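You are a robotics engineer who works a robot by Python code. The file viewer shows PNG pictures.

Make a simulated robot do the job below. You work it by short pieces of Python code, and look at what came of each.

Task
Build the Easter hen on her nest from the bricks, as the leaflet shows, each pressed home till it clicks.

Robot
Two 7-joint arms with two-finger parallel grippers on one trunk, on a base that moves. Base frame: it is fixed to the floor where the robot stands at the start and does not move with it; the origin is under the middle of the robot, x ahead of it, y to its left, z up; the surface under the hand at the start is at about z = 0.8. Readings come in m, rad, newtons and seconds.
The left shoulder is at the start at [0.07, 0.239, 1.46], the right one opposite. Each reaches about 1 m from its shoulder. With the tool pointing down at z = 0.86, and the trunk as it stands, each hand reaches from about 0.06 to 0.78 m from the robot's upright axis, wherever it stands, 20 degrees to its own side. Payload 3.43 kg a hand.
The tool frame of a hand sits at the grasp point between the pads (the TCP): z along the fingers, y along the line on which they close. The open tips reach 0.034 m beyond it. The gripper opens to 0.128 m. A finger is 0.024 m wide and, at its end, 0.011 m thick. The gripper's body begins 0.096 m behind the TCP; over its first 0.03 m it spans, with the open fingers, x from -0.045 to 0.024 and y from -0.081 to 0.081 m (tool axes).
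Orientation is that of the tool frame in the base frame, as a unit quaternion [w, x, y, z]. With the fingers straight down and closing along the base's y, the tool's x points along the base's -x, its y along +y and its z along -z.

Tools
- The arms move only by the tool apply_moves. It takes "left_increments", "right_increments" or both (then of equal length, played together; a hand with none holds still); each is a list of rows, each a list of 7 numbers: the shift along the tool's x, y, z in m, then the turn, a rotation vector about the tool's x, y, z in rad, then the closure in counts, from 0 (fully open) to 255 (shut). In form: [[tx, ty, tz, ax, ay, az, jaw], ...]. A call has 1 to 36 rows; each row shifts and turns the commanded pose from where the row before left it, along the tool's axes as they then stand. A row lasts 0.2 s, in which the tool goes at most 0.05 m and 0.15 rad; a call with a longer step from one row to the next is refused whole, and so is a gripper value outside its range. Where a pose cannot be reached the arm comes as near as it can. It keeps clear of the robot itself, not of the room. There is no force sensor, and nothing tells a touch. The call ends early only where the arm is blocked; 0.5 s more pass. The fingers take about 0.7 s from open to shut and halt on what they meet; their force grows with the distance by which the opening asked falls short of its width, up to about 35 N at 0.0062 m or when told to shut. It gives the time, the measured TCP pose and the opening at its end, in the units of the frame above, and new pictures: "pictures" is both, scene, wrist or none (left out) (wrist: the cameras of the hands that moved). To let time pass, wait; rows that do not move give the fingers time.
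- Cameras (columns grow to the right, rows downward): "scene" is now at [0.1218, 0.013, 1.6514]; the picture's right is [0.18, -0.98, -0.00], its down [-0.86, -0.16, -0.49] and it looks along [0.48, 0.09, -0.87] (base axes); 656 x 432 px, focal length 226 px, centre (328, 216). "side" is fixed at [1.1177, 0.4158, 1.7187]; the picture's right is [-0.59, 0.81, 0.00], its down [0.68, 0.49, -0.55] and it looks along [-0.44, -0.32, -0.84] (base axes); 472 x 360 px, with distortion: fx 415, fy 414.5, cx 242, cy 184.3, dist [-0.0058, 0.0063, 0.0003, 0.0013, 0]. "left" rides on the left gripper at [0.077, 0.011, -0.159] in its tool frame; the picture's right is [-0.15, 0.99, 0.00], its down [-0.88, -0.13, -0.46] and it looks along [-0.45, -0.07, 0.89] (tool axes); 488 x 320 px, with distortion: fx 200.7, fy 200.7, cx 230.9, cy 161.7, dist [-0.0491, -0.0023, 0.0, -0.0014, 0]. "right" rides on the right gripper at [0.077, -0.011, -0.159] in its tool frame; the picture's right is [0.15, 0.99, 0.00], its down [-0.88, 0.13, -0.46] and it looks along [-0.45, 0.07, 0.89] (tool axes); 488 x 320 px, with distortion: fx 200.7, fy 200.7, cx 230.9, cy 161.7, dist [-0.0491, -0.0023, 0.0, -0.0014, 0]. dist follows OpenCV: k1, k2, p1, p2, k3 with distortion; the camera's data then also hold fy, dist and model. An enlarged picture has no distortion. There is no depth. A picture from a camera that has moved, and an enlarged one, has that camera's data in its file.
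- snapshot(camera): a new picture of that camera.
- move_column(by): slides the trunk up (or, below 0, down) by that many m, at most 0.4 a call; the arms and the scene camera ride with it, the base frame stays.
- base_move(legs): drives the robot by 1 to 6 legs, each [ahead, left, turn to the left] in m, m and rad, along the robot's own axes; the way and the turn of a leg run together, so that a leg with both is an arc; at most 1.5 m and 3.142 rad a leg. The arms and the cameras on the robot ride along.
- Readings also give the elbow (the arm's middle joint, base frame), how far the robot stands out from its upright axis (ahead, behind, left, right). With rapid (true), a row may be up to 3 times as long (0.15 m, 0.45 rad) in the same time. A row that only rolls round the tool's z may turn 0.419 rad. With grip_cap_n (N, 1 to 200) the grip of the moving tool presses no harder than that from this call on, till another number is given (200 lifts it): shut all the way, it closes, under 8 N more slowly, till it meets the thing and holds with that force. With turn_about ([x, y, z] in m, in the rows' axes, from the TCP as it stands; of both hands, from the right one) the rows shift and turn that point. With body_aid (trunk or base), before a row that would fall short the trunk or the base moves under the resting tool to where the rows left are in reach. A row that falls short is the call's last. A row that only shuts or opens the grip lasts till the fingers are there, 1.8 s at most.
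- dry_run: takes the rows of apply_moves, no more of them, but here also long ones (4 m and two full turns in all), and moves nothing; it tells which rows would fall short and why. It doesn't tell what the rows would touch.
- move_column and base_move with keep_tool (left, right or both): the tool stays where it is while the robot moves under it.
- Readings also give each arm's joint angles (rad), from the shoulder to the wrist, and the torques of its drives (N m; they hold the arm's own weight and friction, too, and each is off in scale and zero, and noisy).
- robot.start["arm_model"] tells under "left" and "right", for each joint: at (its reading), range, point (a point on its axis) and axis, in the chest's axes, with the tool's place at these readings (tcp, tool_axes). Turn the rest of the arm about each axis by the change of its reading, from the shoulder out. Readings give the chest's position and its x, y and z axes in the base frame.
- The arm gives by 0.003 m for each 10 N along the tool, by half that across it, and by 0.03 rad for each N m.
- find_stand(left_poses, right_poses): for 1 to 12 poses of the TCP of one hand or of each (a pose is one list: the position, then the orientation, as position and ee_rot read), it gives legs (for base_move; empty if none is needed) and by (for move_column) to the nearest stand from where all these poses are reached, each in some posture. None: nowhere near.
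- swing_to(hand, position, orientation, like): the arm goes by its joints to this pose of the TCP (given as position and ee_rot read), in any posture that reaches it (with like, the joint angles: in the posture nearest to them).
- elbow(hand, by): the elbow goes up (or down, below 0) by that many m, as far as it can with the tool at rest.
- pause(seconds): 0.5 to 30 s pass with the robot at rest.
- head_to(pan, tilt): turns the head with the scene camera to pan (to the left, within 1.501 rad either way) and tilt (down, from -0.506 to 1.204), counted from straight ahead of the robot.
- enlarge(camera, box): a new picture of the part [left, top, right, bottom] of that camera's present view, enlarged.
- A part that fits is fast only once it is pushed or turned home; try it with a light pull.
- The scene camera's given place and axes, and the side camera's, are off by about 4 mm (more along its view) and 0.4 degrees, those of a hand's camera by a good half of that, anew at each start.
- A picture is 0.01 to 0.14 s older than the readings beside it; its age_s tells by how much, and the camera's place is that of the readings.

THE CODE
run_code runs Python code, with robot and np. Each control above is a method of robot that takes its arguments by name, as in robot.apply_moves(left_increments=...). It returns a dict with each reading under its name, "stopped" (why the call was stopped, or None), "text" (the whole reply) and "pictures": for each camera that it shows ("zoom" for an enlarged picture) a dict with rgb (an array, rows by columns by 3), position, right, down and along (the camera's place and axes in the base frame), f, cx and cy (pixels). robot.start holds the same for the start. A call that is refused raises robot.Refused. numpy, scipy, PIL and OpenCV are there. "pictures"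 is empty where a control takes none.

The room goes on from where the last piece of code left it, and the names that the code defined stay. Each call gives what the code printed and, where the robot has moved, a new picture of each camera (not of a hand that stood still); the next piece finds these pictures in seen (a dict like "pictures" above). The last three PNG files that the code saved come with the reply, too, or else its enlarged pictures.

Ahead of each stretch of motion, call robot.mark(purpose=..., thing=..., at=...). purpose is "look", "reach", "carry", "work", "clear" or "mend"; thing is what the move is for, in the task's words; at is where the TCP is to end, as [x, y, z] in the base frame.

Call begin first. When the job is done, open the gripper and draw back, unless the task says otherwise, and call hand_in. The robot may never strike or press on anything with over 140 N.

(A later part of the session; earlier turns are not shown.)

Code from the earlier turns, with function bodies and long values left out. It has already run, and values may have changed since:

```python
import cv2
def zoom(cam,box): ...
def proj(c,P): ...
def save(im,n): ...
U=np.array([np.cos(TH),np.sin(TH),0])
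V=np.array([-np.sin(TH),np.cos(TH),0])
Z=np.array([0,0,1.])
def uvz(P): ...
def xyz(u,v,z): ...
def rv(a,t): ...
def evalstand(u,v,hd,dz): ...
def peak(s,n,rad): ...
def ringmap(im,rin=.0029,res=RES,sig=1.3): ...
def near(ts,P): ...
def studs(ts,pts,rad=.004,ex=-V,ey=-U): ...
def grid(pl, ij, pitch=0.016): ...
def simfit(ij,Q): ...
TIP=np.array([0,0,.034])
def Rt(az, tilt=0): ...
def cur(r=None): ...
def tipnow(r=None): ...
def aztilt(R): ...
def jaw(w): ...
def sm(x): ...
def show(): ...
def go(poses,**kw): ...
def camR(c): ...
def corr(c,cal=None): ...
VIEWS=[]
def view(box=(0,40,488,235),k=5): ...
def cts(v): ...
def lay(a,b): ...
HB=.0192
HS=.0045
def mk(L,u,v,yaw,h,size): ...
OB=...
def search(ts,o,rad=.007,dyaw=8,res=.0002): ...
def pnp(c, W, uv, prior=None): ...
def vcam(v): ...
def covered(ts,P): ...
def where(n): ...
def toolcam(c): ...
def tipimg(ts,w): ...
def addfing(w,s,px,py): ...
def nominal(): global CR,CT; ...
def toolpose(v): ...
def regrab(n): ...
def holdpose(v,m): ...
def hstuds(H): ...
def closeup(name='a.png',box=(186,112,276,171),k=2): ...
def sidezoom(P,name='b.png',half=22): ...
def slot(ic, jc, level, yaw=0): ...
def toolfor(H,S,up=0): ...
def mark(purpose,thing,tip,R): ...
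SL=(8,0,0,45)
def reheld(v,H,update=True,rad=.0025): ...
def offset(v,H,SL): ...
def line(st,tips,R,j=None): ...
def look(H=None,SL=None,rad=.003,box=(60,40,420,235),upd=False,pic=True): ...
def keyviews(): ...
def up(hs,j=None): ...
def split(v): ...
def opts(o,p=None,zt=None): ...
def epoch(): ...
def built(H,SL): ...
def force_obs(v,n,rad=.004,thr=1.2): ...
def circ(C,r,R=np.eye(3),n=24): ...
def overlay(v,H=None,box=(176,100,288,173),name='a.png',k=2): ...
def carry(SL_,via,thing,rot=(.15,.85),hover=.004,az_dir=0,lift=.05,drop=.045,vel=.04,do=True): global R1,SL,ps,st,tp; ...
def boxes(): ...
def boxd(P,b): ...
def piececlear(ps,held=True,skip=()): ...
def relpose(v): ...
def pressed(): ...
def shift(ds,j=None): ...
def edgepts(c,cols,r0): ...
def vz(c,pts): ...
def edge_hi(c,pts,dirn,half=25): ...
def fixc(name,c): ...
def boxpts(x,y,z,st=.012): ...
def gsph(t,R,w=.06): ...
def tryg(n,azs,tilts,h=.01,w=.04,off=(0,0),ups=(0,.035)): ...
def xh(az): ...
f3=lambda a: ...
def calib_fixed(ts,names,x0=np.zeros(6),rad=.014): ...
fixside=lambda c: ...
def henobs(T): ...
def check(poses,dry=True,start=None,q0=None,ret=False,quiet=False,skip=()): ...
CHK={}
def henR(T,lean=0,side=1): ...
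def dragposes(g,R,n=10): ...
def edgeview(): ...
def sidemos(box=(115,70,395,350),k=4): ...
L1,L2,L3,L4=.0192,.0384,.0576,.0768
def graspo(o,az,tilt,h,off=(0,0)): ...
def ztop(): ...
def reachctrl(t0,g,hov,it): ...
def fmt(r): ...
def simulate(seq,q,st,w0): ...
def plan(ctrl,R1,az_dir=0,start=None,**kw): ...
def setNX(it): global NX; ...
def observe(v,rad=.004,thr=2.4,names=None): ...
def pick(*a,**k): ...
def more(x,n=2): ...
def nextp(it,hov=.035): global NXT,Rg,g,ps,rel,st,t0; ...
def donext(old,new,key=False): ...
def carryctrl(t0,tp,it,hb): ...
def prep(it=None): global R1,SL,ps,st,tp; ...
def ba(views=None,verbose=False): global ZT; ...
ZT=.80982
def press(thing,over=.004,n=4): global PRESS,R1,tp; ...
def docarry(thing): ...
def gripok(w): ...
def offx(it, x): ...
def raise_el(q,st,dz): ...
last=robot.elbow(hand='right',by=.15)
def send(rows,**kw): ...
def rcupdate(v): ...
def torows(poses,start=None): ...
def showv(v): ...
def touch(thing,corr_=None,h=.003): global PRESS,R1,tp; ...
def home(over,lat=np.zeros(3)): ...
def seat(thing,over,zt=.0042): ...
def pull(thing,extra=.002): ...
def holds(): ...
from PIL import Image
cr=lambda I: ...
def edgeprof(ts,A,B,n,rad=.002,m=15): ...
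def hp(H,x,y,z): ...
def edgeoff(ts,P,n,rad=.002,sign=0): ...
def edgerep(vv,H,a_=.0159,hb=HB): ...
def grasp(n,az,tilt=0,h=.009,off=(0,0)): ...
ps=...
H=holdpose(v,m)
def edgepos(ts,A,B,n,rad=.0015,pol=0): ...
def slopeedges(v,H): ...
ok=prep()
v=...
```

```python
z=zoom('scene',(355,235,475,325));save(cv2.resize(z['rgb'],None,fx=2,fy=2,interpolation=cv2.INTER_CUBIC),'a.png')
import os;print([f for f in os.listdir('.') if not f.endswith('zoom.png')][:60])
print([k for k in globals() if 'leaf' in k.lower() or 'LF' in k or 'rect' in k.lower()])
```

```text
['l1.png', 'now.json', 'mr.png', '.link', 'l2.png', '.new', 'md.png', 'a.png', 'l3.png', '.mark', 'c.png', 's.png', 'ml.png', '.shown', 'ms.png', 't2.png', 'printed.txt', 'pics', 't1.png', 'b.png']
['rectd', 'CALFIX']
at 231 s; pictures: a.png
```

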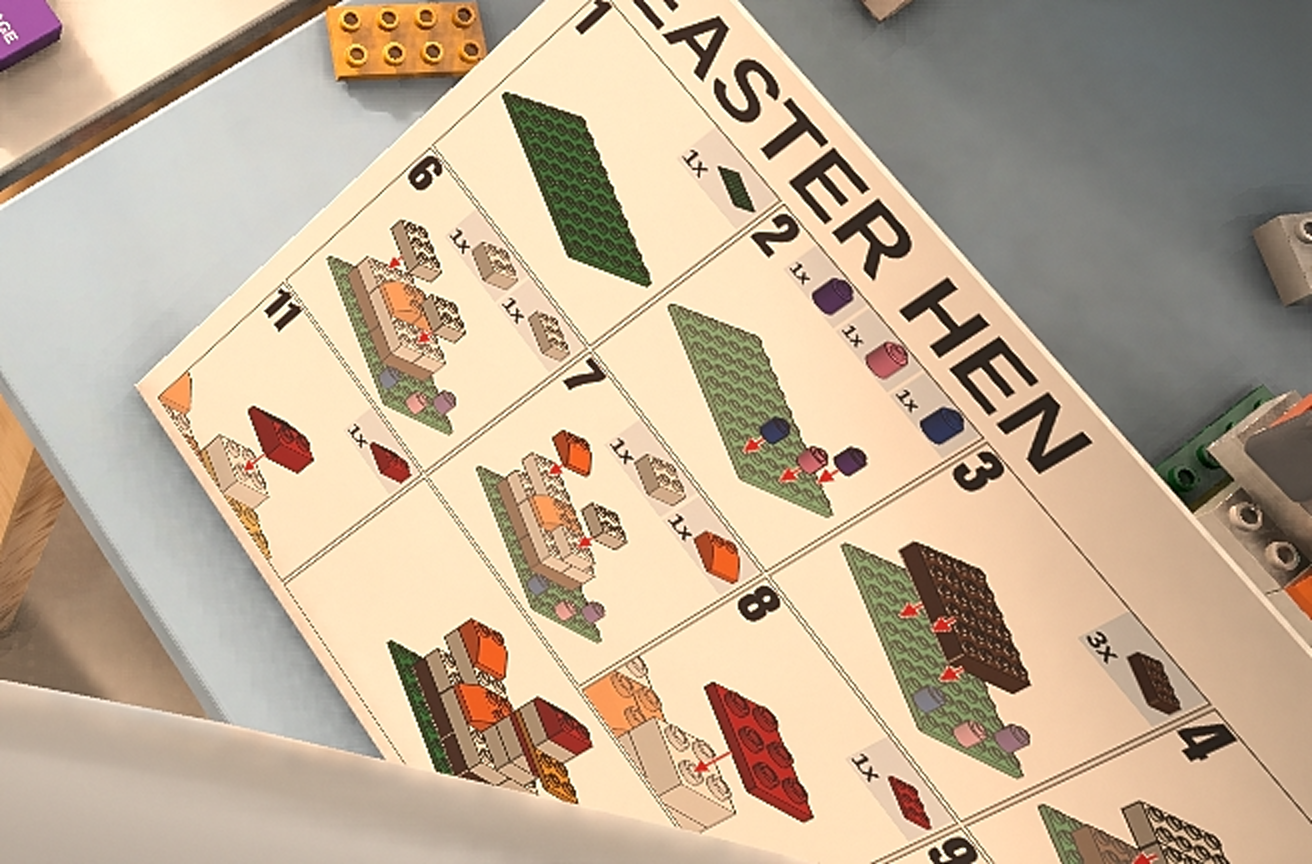

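```python
for s_,d_ in(('l1.png','a.png'),('l2.png','b.png'),('l3.png','c.png')):
    I=np.array(Image.open(s_).convert('RGB'));print(I.shape);save(I,d_)
```

```text
(1615, 1699, 3)
(1091, 1524, 3)
(1091, 1524, 3)
at 231 s; pictures: a.png, b.png, c.png
```

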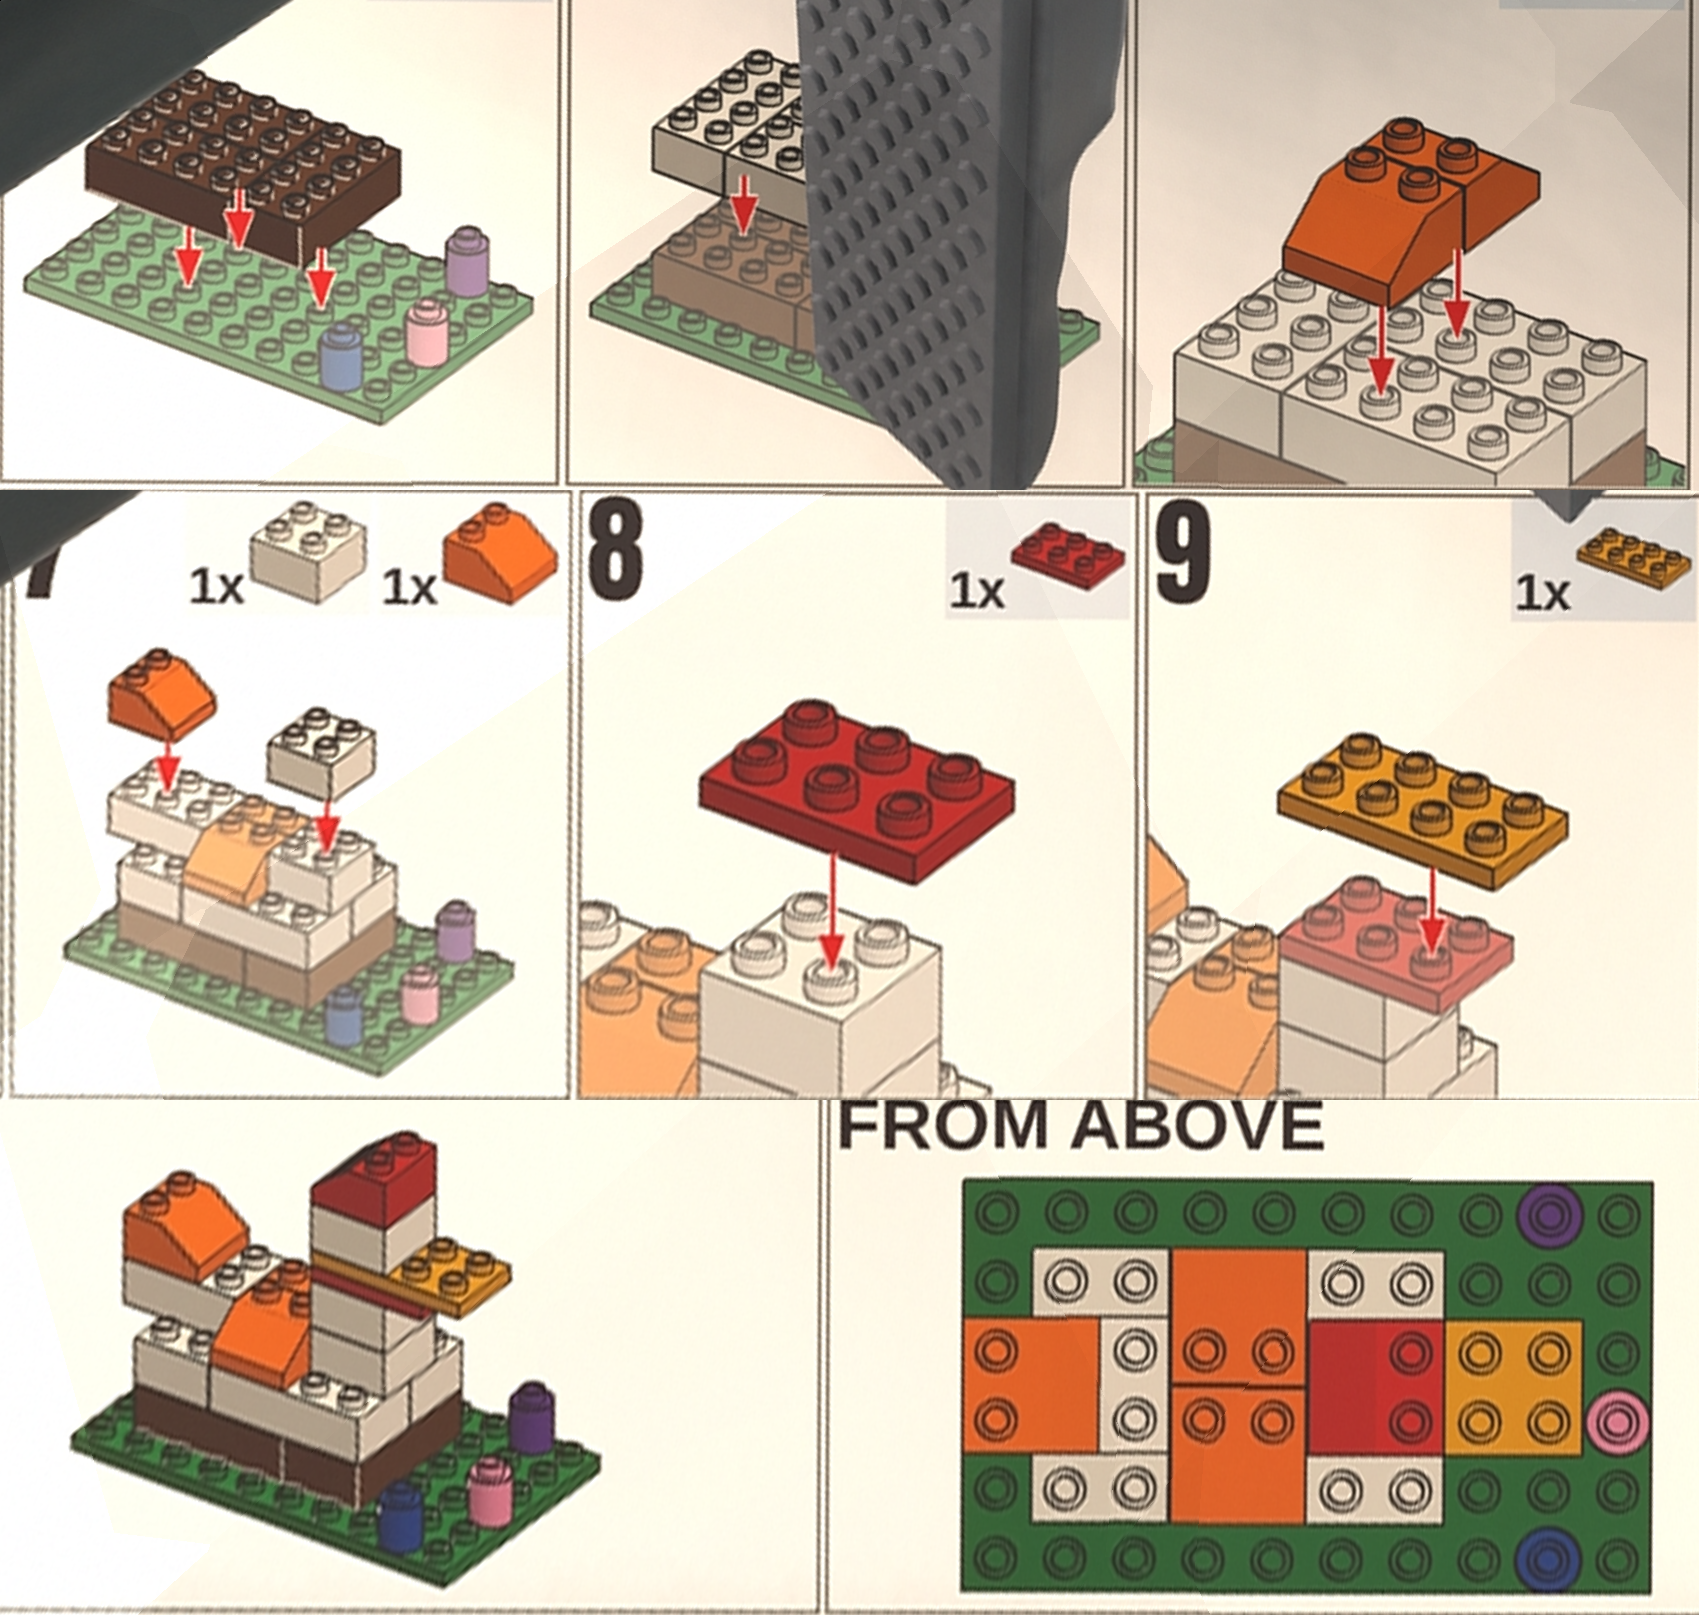

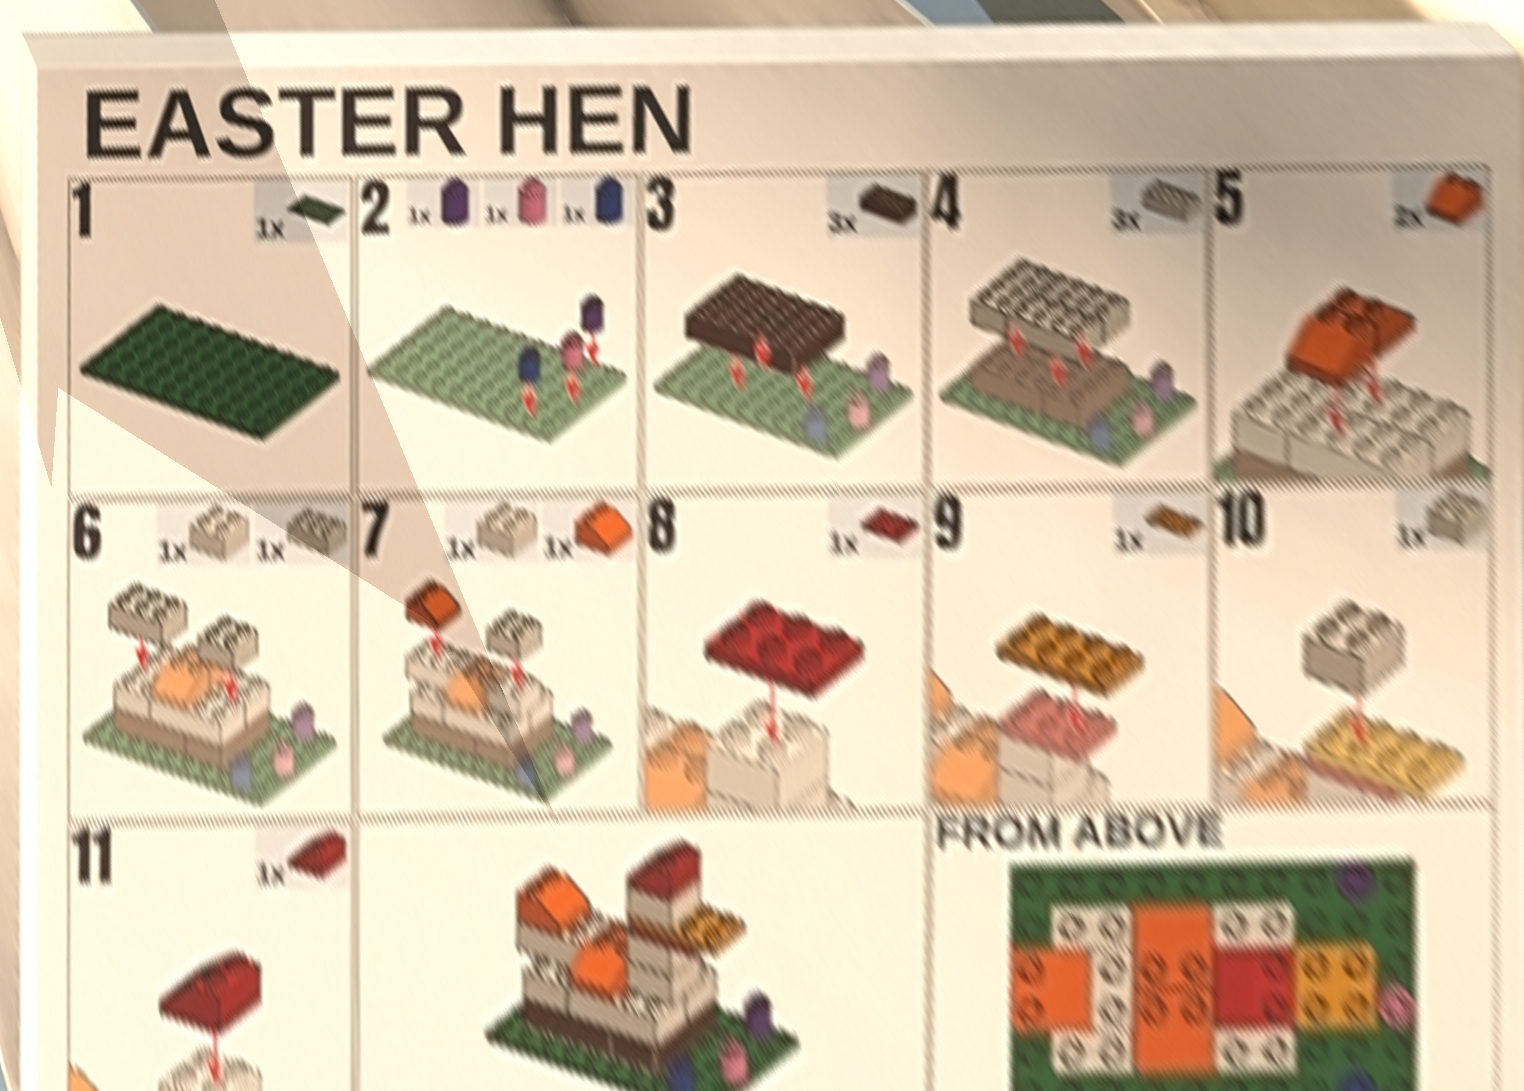

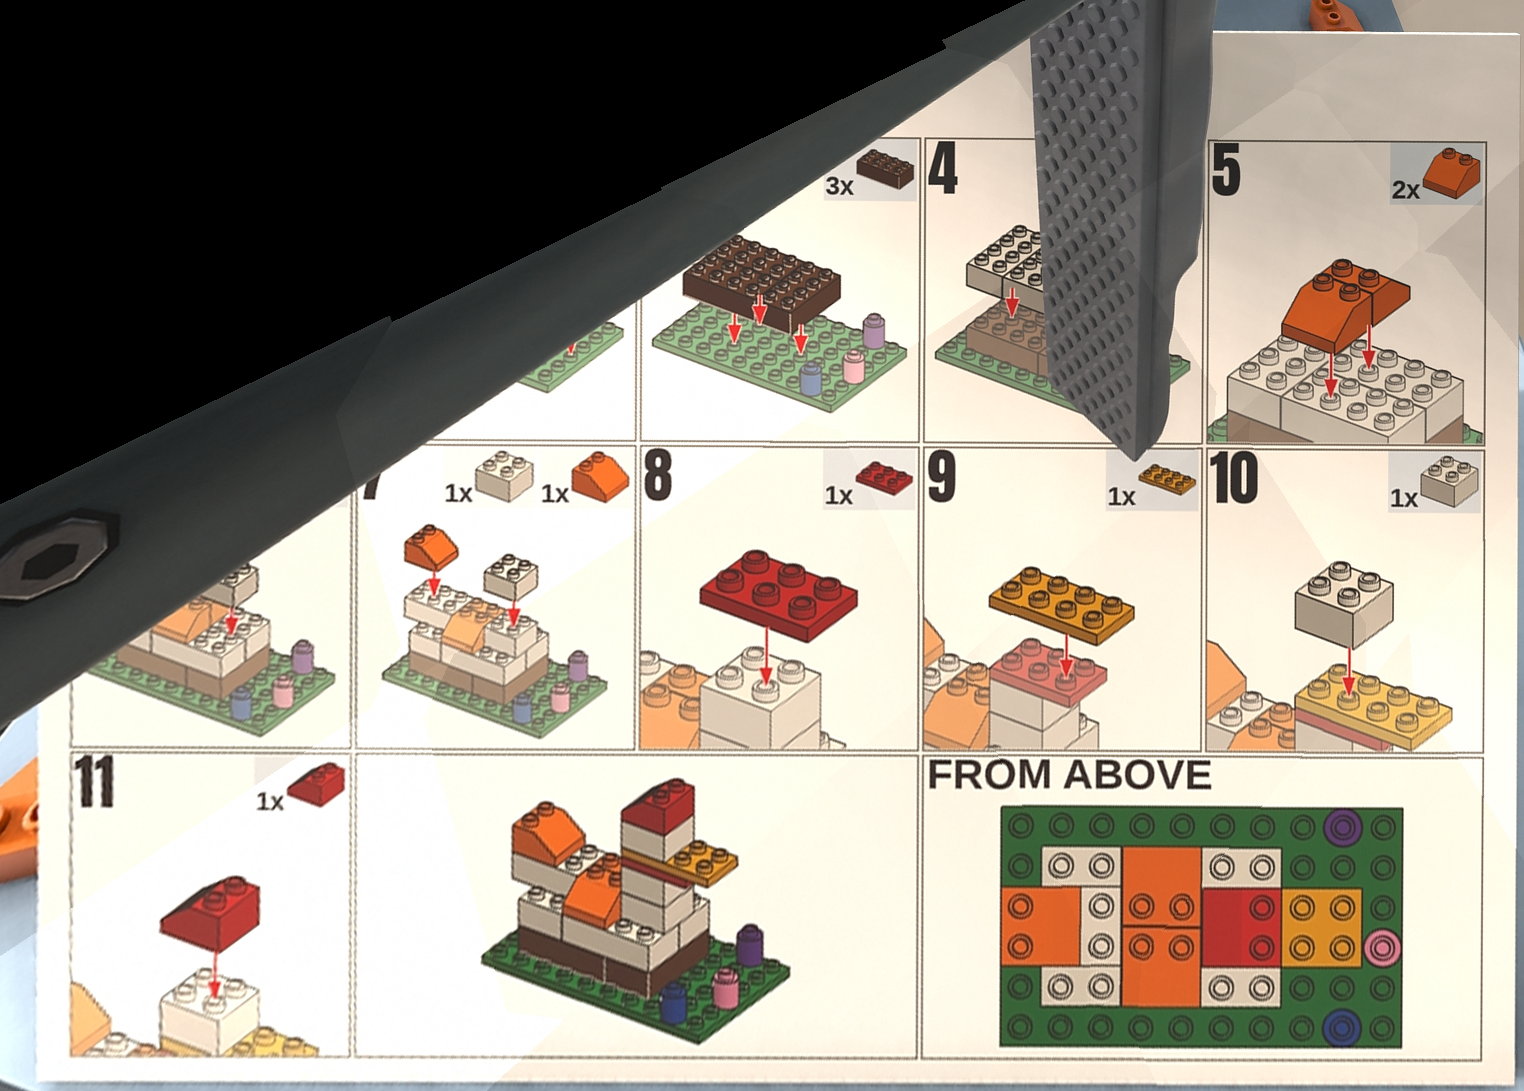

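```python
d=seat('orange tail slope',.007)
print(d is not None and holds())
```

```text
t 231.5 tip [ 577.56 -479.82  874.3 ] az,tilt,roll [180.94  -0.11   0.04] w 0.0311 elbow [ 0.33 -0.48  1.38] q [1.136, 1.25, -1.993, 1.892, 1.077, -0.855, 0.096] tq [10.19, 7.59, 6.62, 1.54, -0.13, -0.02, -0.01]
loose 6 tip [ 577.37 -479.66  873.36] [180.96  -0.15   0.34] med px 0.06
plate 20 tip [ 577.16 -479.32  873.35] [180.87   0.03   0.16] med px 0.34
held studs shift [[0.05, -0.08], [-0.04, 0.05]] [3.1 3.5]
PRESSED piece - seat [0.3  0.1  4.54] turn [0.03 0.04 0.09]
t 232.8 tip [ 577.42 -480.02  871.  ] az,tilt,roll [180.79  -0.47   0.06] w 0.0311 elbow [ 0.33 -0.47  1.38] q [1.129, 1.241, -1.99, 1.878, 1.077, -0.853, 0.094] tq [5.52, 3.7, 2.63, -0.06, -0.16, 0.74, -0.08]
loose 7 tip [ 577.46 -479.73  870.41] [180.84  -0.35   0.07] med px 0.19
plate 20 tip [ 577.19 -479.51  870.24] [180.76  -0.12  -0.06] med px 0.48
held studs shift [[-0.0, -0.07], [-0.1, 0.04]] [3.2 3.6]
PRESSED piece - seat [ 0.32 -0.11  1.44] turn [-0.19  0.18 -0.02]
NOT SEATED
False
at 233 s; pictures: scene, right, side, a.png
```

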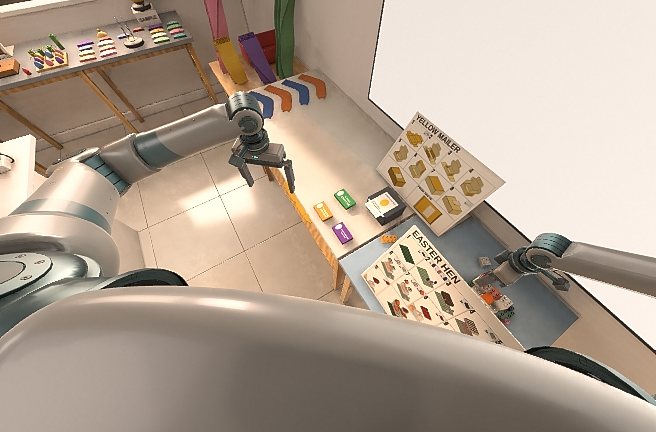

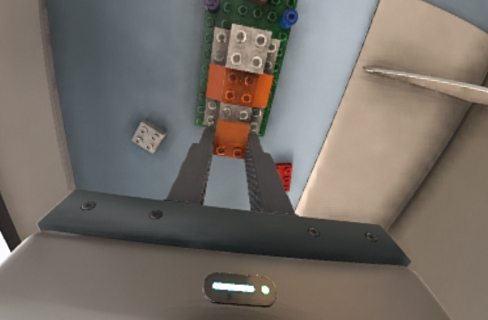

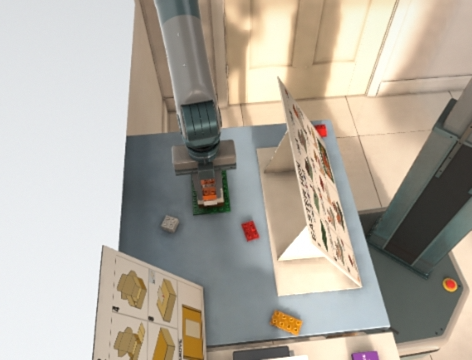

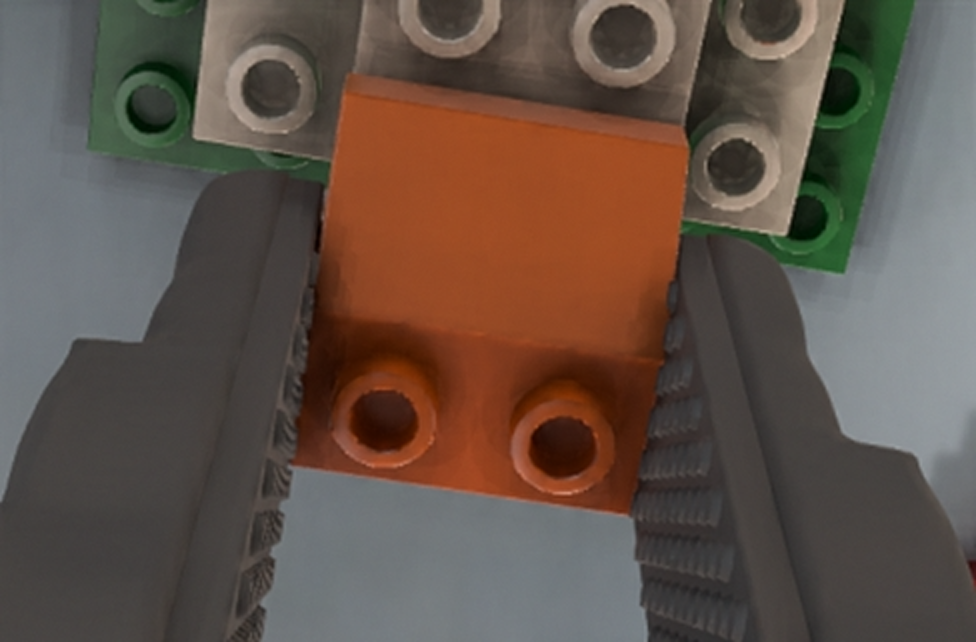

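```python
d=more(.0025)
if d[2]<.5: pull('orange tail slope',.002);print(holds())
```

```text
t 233.2 tip [ 577.7  -480.11  871.  ] az,tilt,roll [180.79  -0.36   0.02] w 0.031 elbow [ 0.33 -0.48  1.37] q [1.129, 1.239, -1.99, 1.874, 1.08, -0.855, 0.093] tq [3.84, 2.87, 2.36, -0.58, -0.3, 1.03, -0.11]
loose 7 tip [ 577.55 -479.68  870.39] [180.82  -0.42   0.09] med px 0.17
plate 19 tip [ 577.23 -479.54  870.11] [180.74  -0.1   -0.04] med px 0.55
held studs shift [[0.01, -0.07], [-0.1, 0.05]] [3.3 3.7]
PRESSED piece - seat [ 0.37 -0.13  1.31] turn [-0.17  0.17 -0.05]
at 233 s; pictures: scene, side, a.png
```

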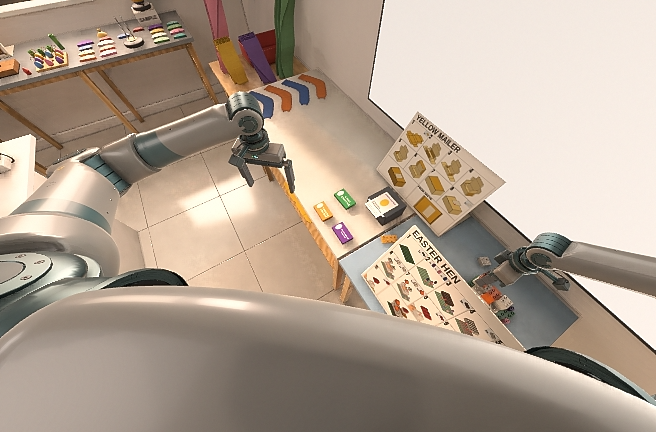

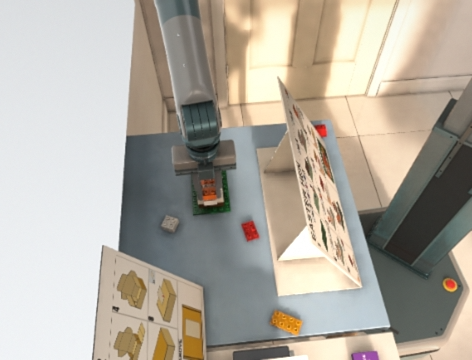

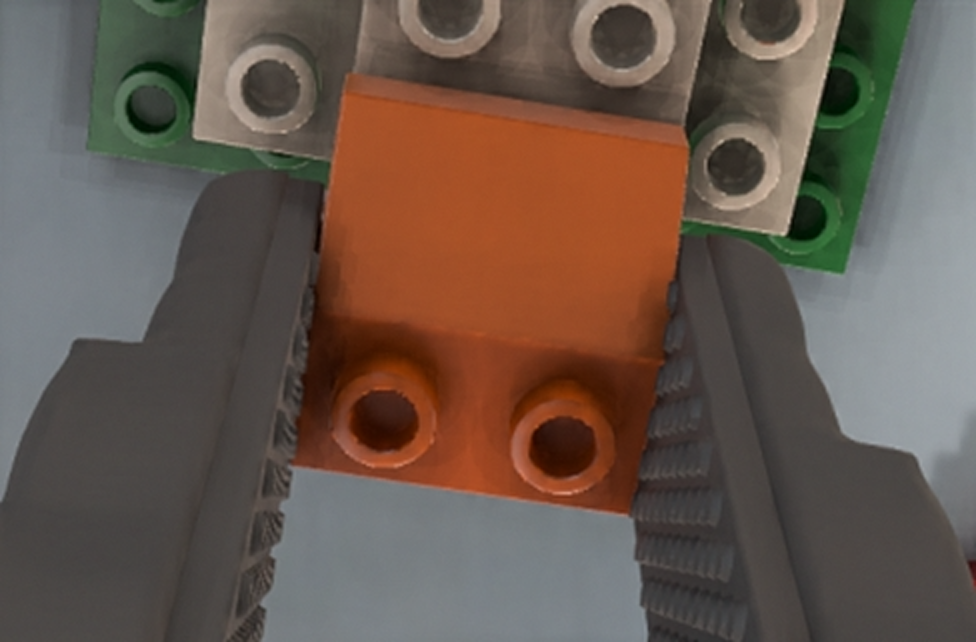

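```python
z=zoom('side',(172,160,251,220));save(cv2.resize(z['rgb'],None,fx=3,fy=3,interpolation=cv2.INTER_CUBIC),'a.png')
z=zoom('scene',(445,255,554,327));save(cv2.resize(z['rgb'],None,fx=2.2,fy=2.2,interpolation=cv2.INTER_CUBIC),'b.png')
z=zoom('right',(190,95,272,149));save(cv2.resize(z['rgb'],None,fx=3,fy=3,interpolation=cv2.INTER_CUBIC),'c.png')
```

```text
at 233 s; pictures: a.png, b.png, c.png
```

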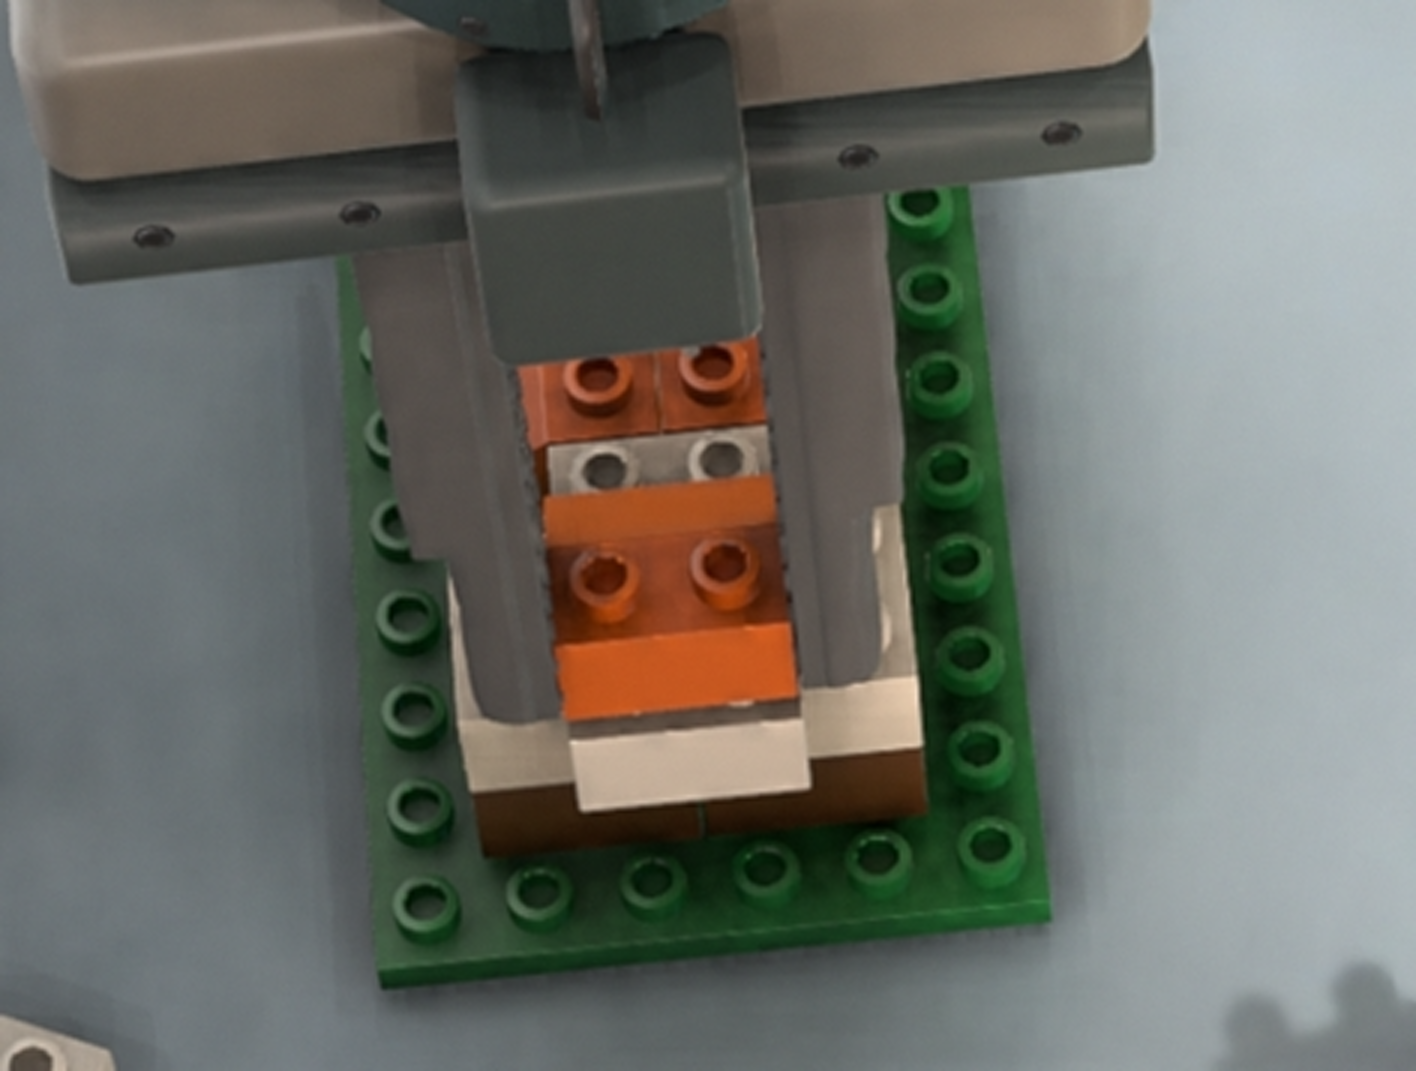

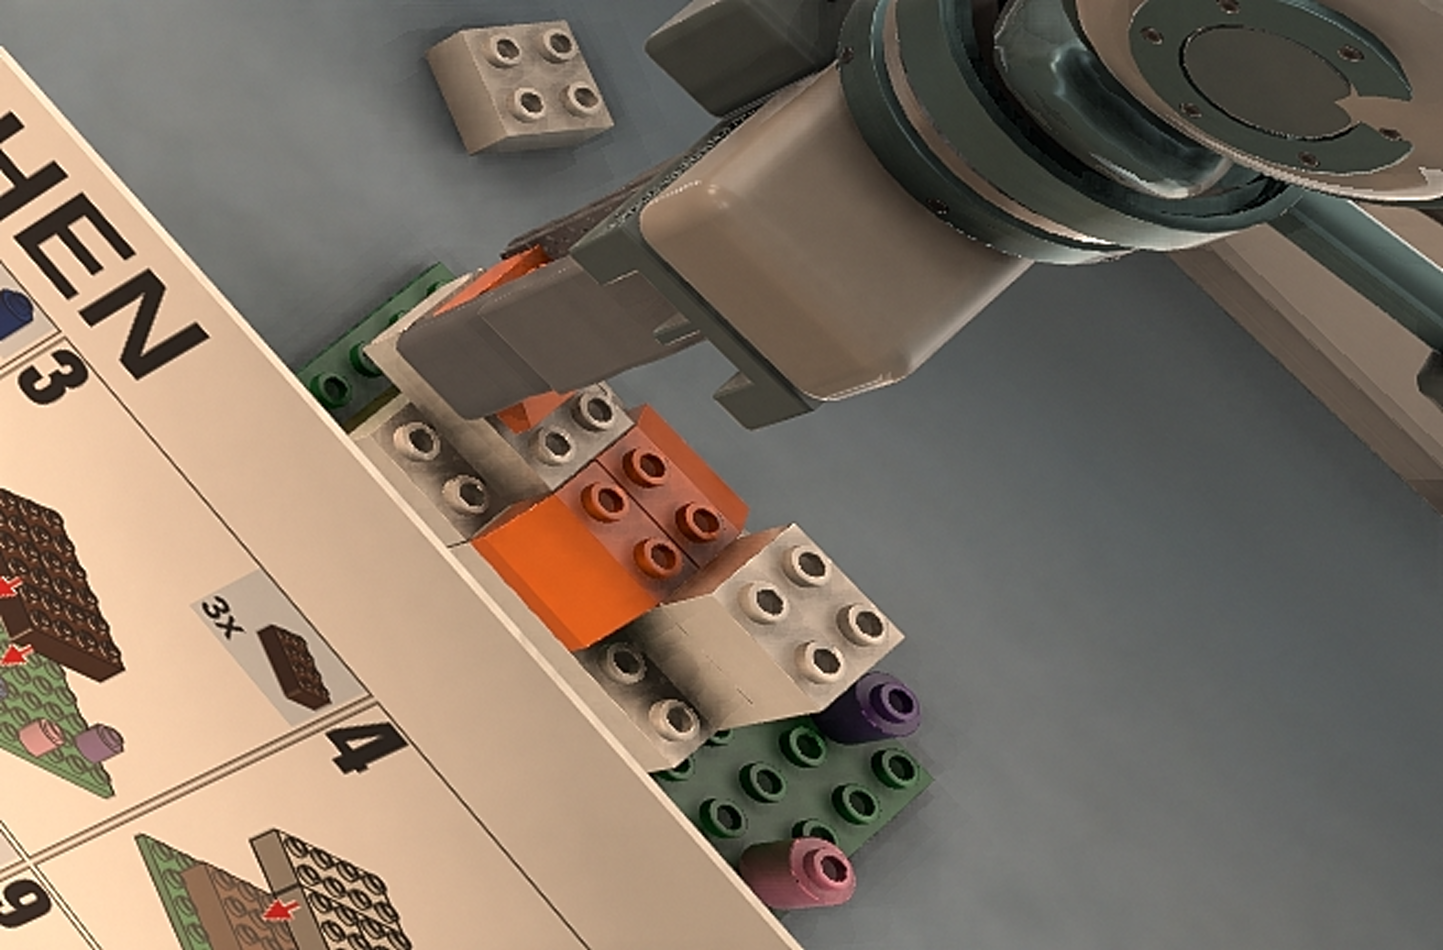

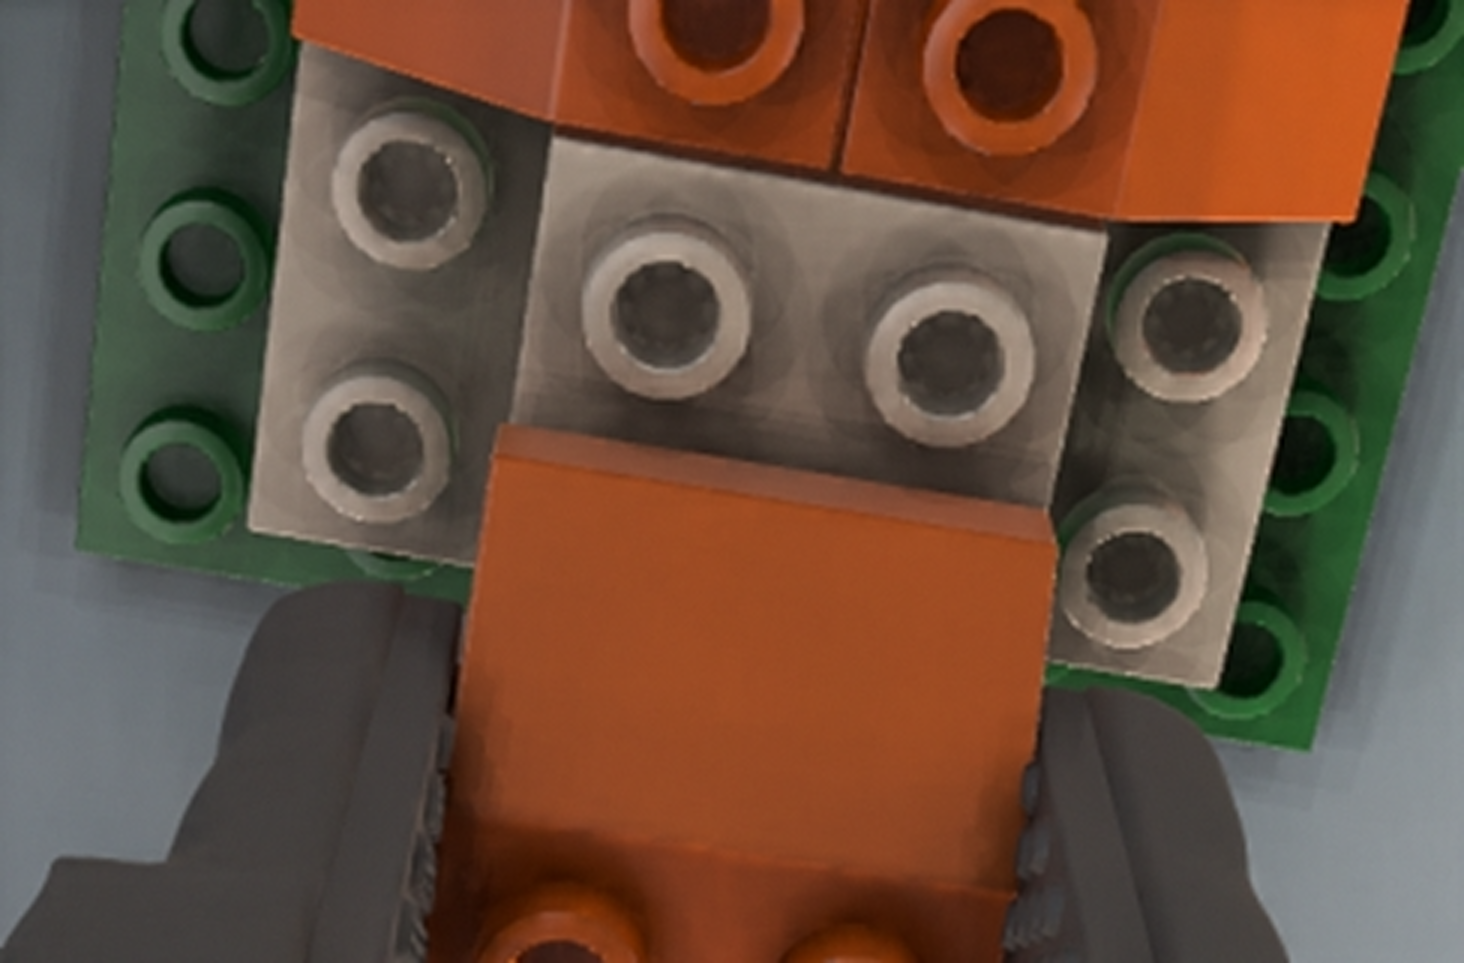

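```python
def sidecal(box=(172,160,251,220)):
    z=fixside(zoom('side',box));o=OB['plate'];P=opts(o);sel=[k for k in range(len(P)) if o['vis'][k]]
    Q,s=studs([z],P[sel],.005);ok=s>2.2;W=P[sel][ok];uv=proj(z,Q[ok])
    x=pnp(z,W,uv);c=corr(z,x);e=np.linalg.norm(proj(c,W)-uv,axis=1);k=e<1.0;x=pnp(z,W[k],uv[k]);c=corr(z,x);e=np.linalg.norm(proj(c,W)-uv,axis=1)
    print(len(W),e.round(1),(W[:,2]-ZT).round(3));return c
def drawlines(c,Ls,k=3,name='a.png',crop=None):
    im=cv2.resize(c['rgb'],None,fx=k,fy=k,interpolation=cv2.INTER_CUBIC)
    for A,B,col in Ls:
        for x,y in (proj(c,A+(B-A)*np.linspace(0,1,17)[:,None])+.5)*k-.5:cv2.circle(im,(int(x*16),int(y*16)),20,col,-1,cv2.LINE_AA,4)
    if crop:im=im[crop[1]:crop[3],crop[0]:crop[2]]
    save(im,name)
cs=sidecal()
def gp(i,j,lev): return slot(i,j,lev)[0]
Ls=[(gp(-.494,1.5,l),gp(-.494,3.5,l),col) for l,col in((L2,(0,0,255)),(L3,(0,0,255)),(L3+HS,(0,255,0)),(L4+HS,(0,255,0)))]+[(gp(.506,.5,l),gp(.506,4.5,l),(255,0,255)) for l in(0,L1,L2)]+[(gp(2.5,1.5,L3),gp(2.5,3.5,L3),(0,0,255)),(gp(1.5,1.5,L3+HS+.0064),gp(1.5,3.5,L3+HS+.0064),(0,255,0))]
drawlines(cs,Ls,k=6,crop=(700,700,2000,1800))
```

```text
20 [0.2 0.3 0.1 0.2 0.2 0.2 0.2 0.3 0.2 0.3 0.1 0.2 0.1 0.5 0.4 0.3 0.2 0.2 3.6 2.7] [0.    0.    0.    0.    0.    0.    0.    0.    0.    0.    0.    0.    0.    0.    0.058 0.058 0.058 0.058 0.058 0.058]
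at 233 s; pictures: a.png
```

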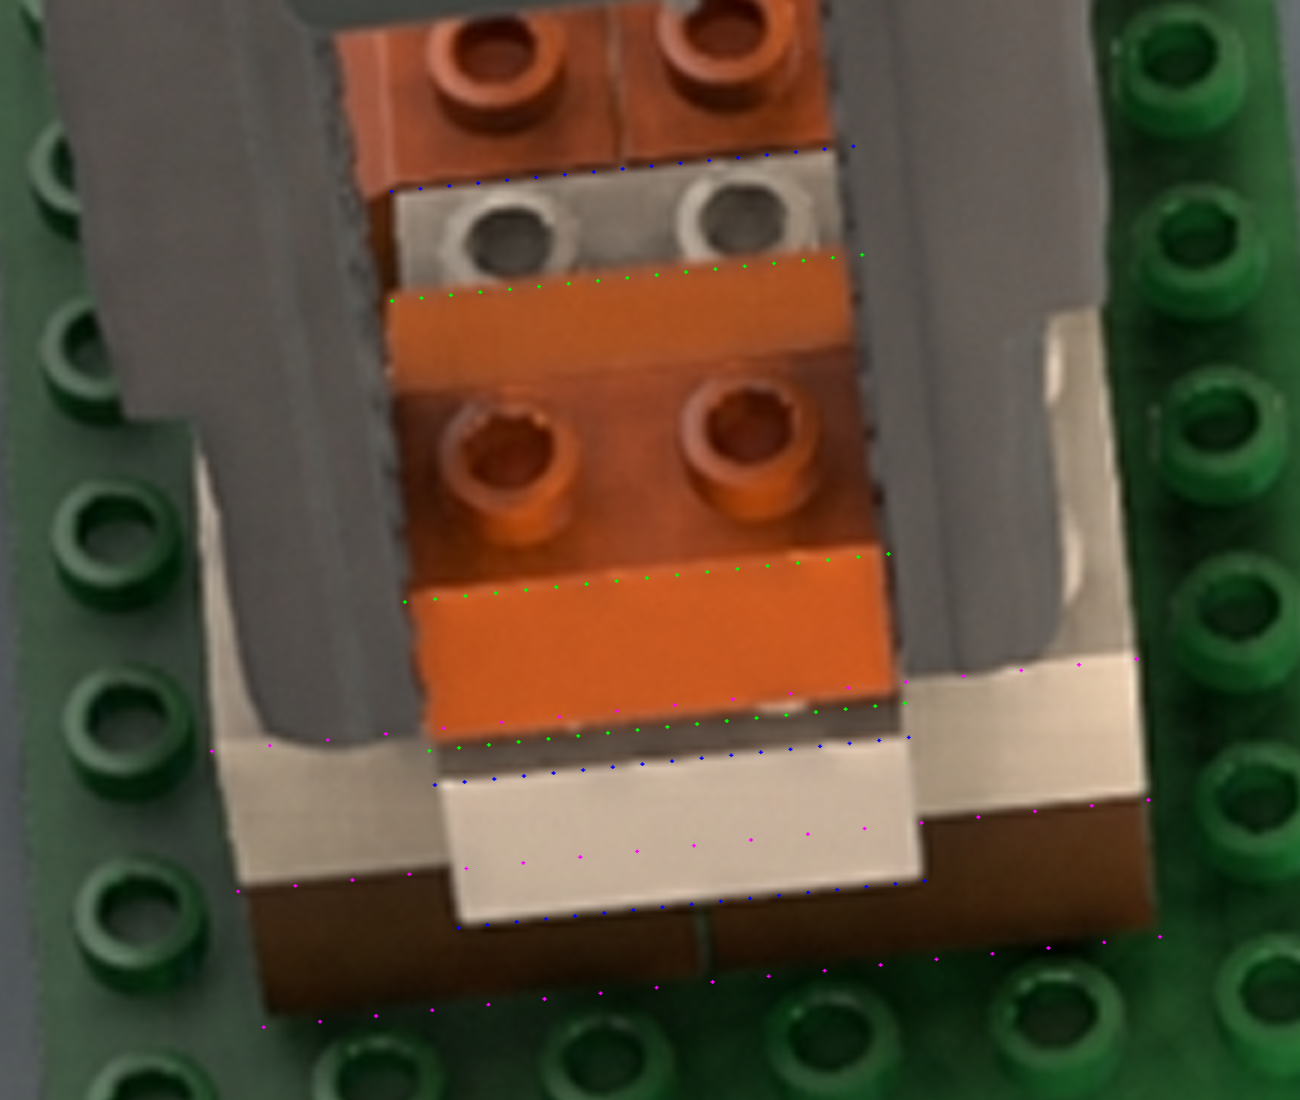

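```python
cam=toolcam({})['position'];P=hstuds(H).mean(0);ray=(cam-P)/(P[2]-cam[2]);H['t']=H['t']+ray*.0028;print(H['t']*1000)
p_,R_=PRESS['o']['plate'];S=slot(*SL);d=uvz(p_+R_@H['t']-S[0])*1000;print('now',d.round(2))
tp,R1=toolfor(H,S);over=PRESS['over']-.0028;dd=PRESS['d'];lat=np.array(.0009*U+.0001*V)
mark('mend','orange tail slope',tp,R1)
send(shift([dd*(over+.0045)*.55,dd*(over+.0045)*.45+Z*.0005,lat,-Z*.0008]));PRESS['over']=-.0042;show();d=pressed()
z=zoom('side',(172,160,251,220));save(cv2.resize(z['rgb'][110:300,120:340],None,fx=6,fy=6,interpolation=cv2.INTER_CUBIC),'b.png')
```

```text
[ 5.81282738  0.07998918 37.08934385]
now [-0.89 -0.31  4.11]
t 234.1 tip [ 577.53 -480.26  871.1 ] az,tilt,roll [180.79  -0.06   0.15] w 0.031 elbow [ 0.33 -0.47  1.38] q [1.127, 1.248, -1.984, 1.887, 1.075, -0.853, 0.094] tq [10.25, 7.75, 6.8, 1.8, -0.13, -0.06, -0.03]
loose 7 tip [ 577.76 -480.32  870.42] [180.98  -0.15   0.41] med px 0.16
plate 19 tip [ 577.31 -479.57  870.08] [181.     0.12   0.16] med px 0.49
held studs shift [[0.1, 0.05], [-0.08, -0.08]] [3.3 3.7]
PRESSED piece - seat [-0.8  -0.36  4.06] turn [ 0.03 -0.04  0.21]
at 234 s; pictures: scene, side, a.png, b.png
```

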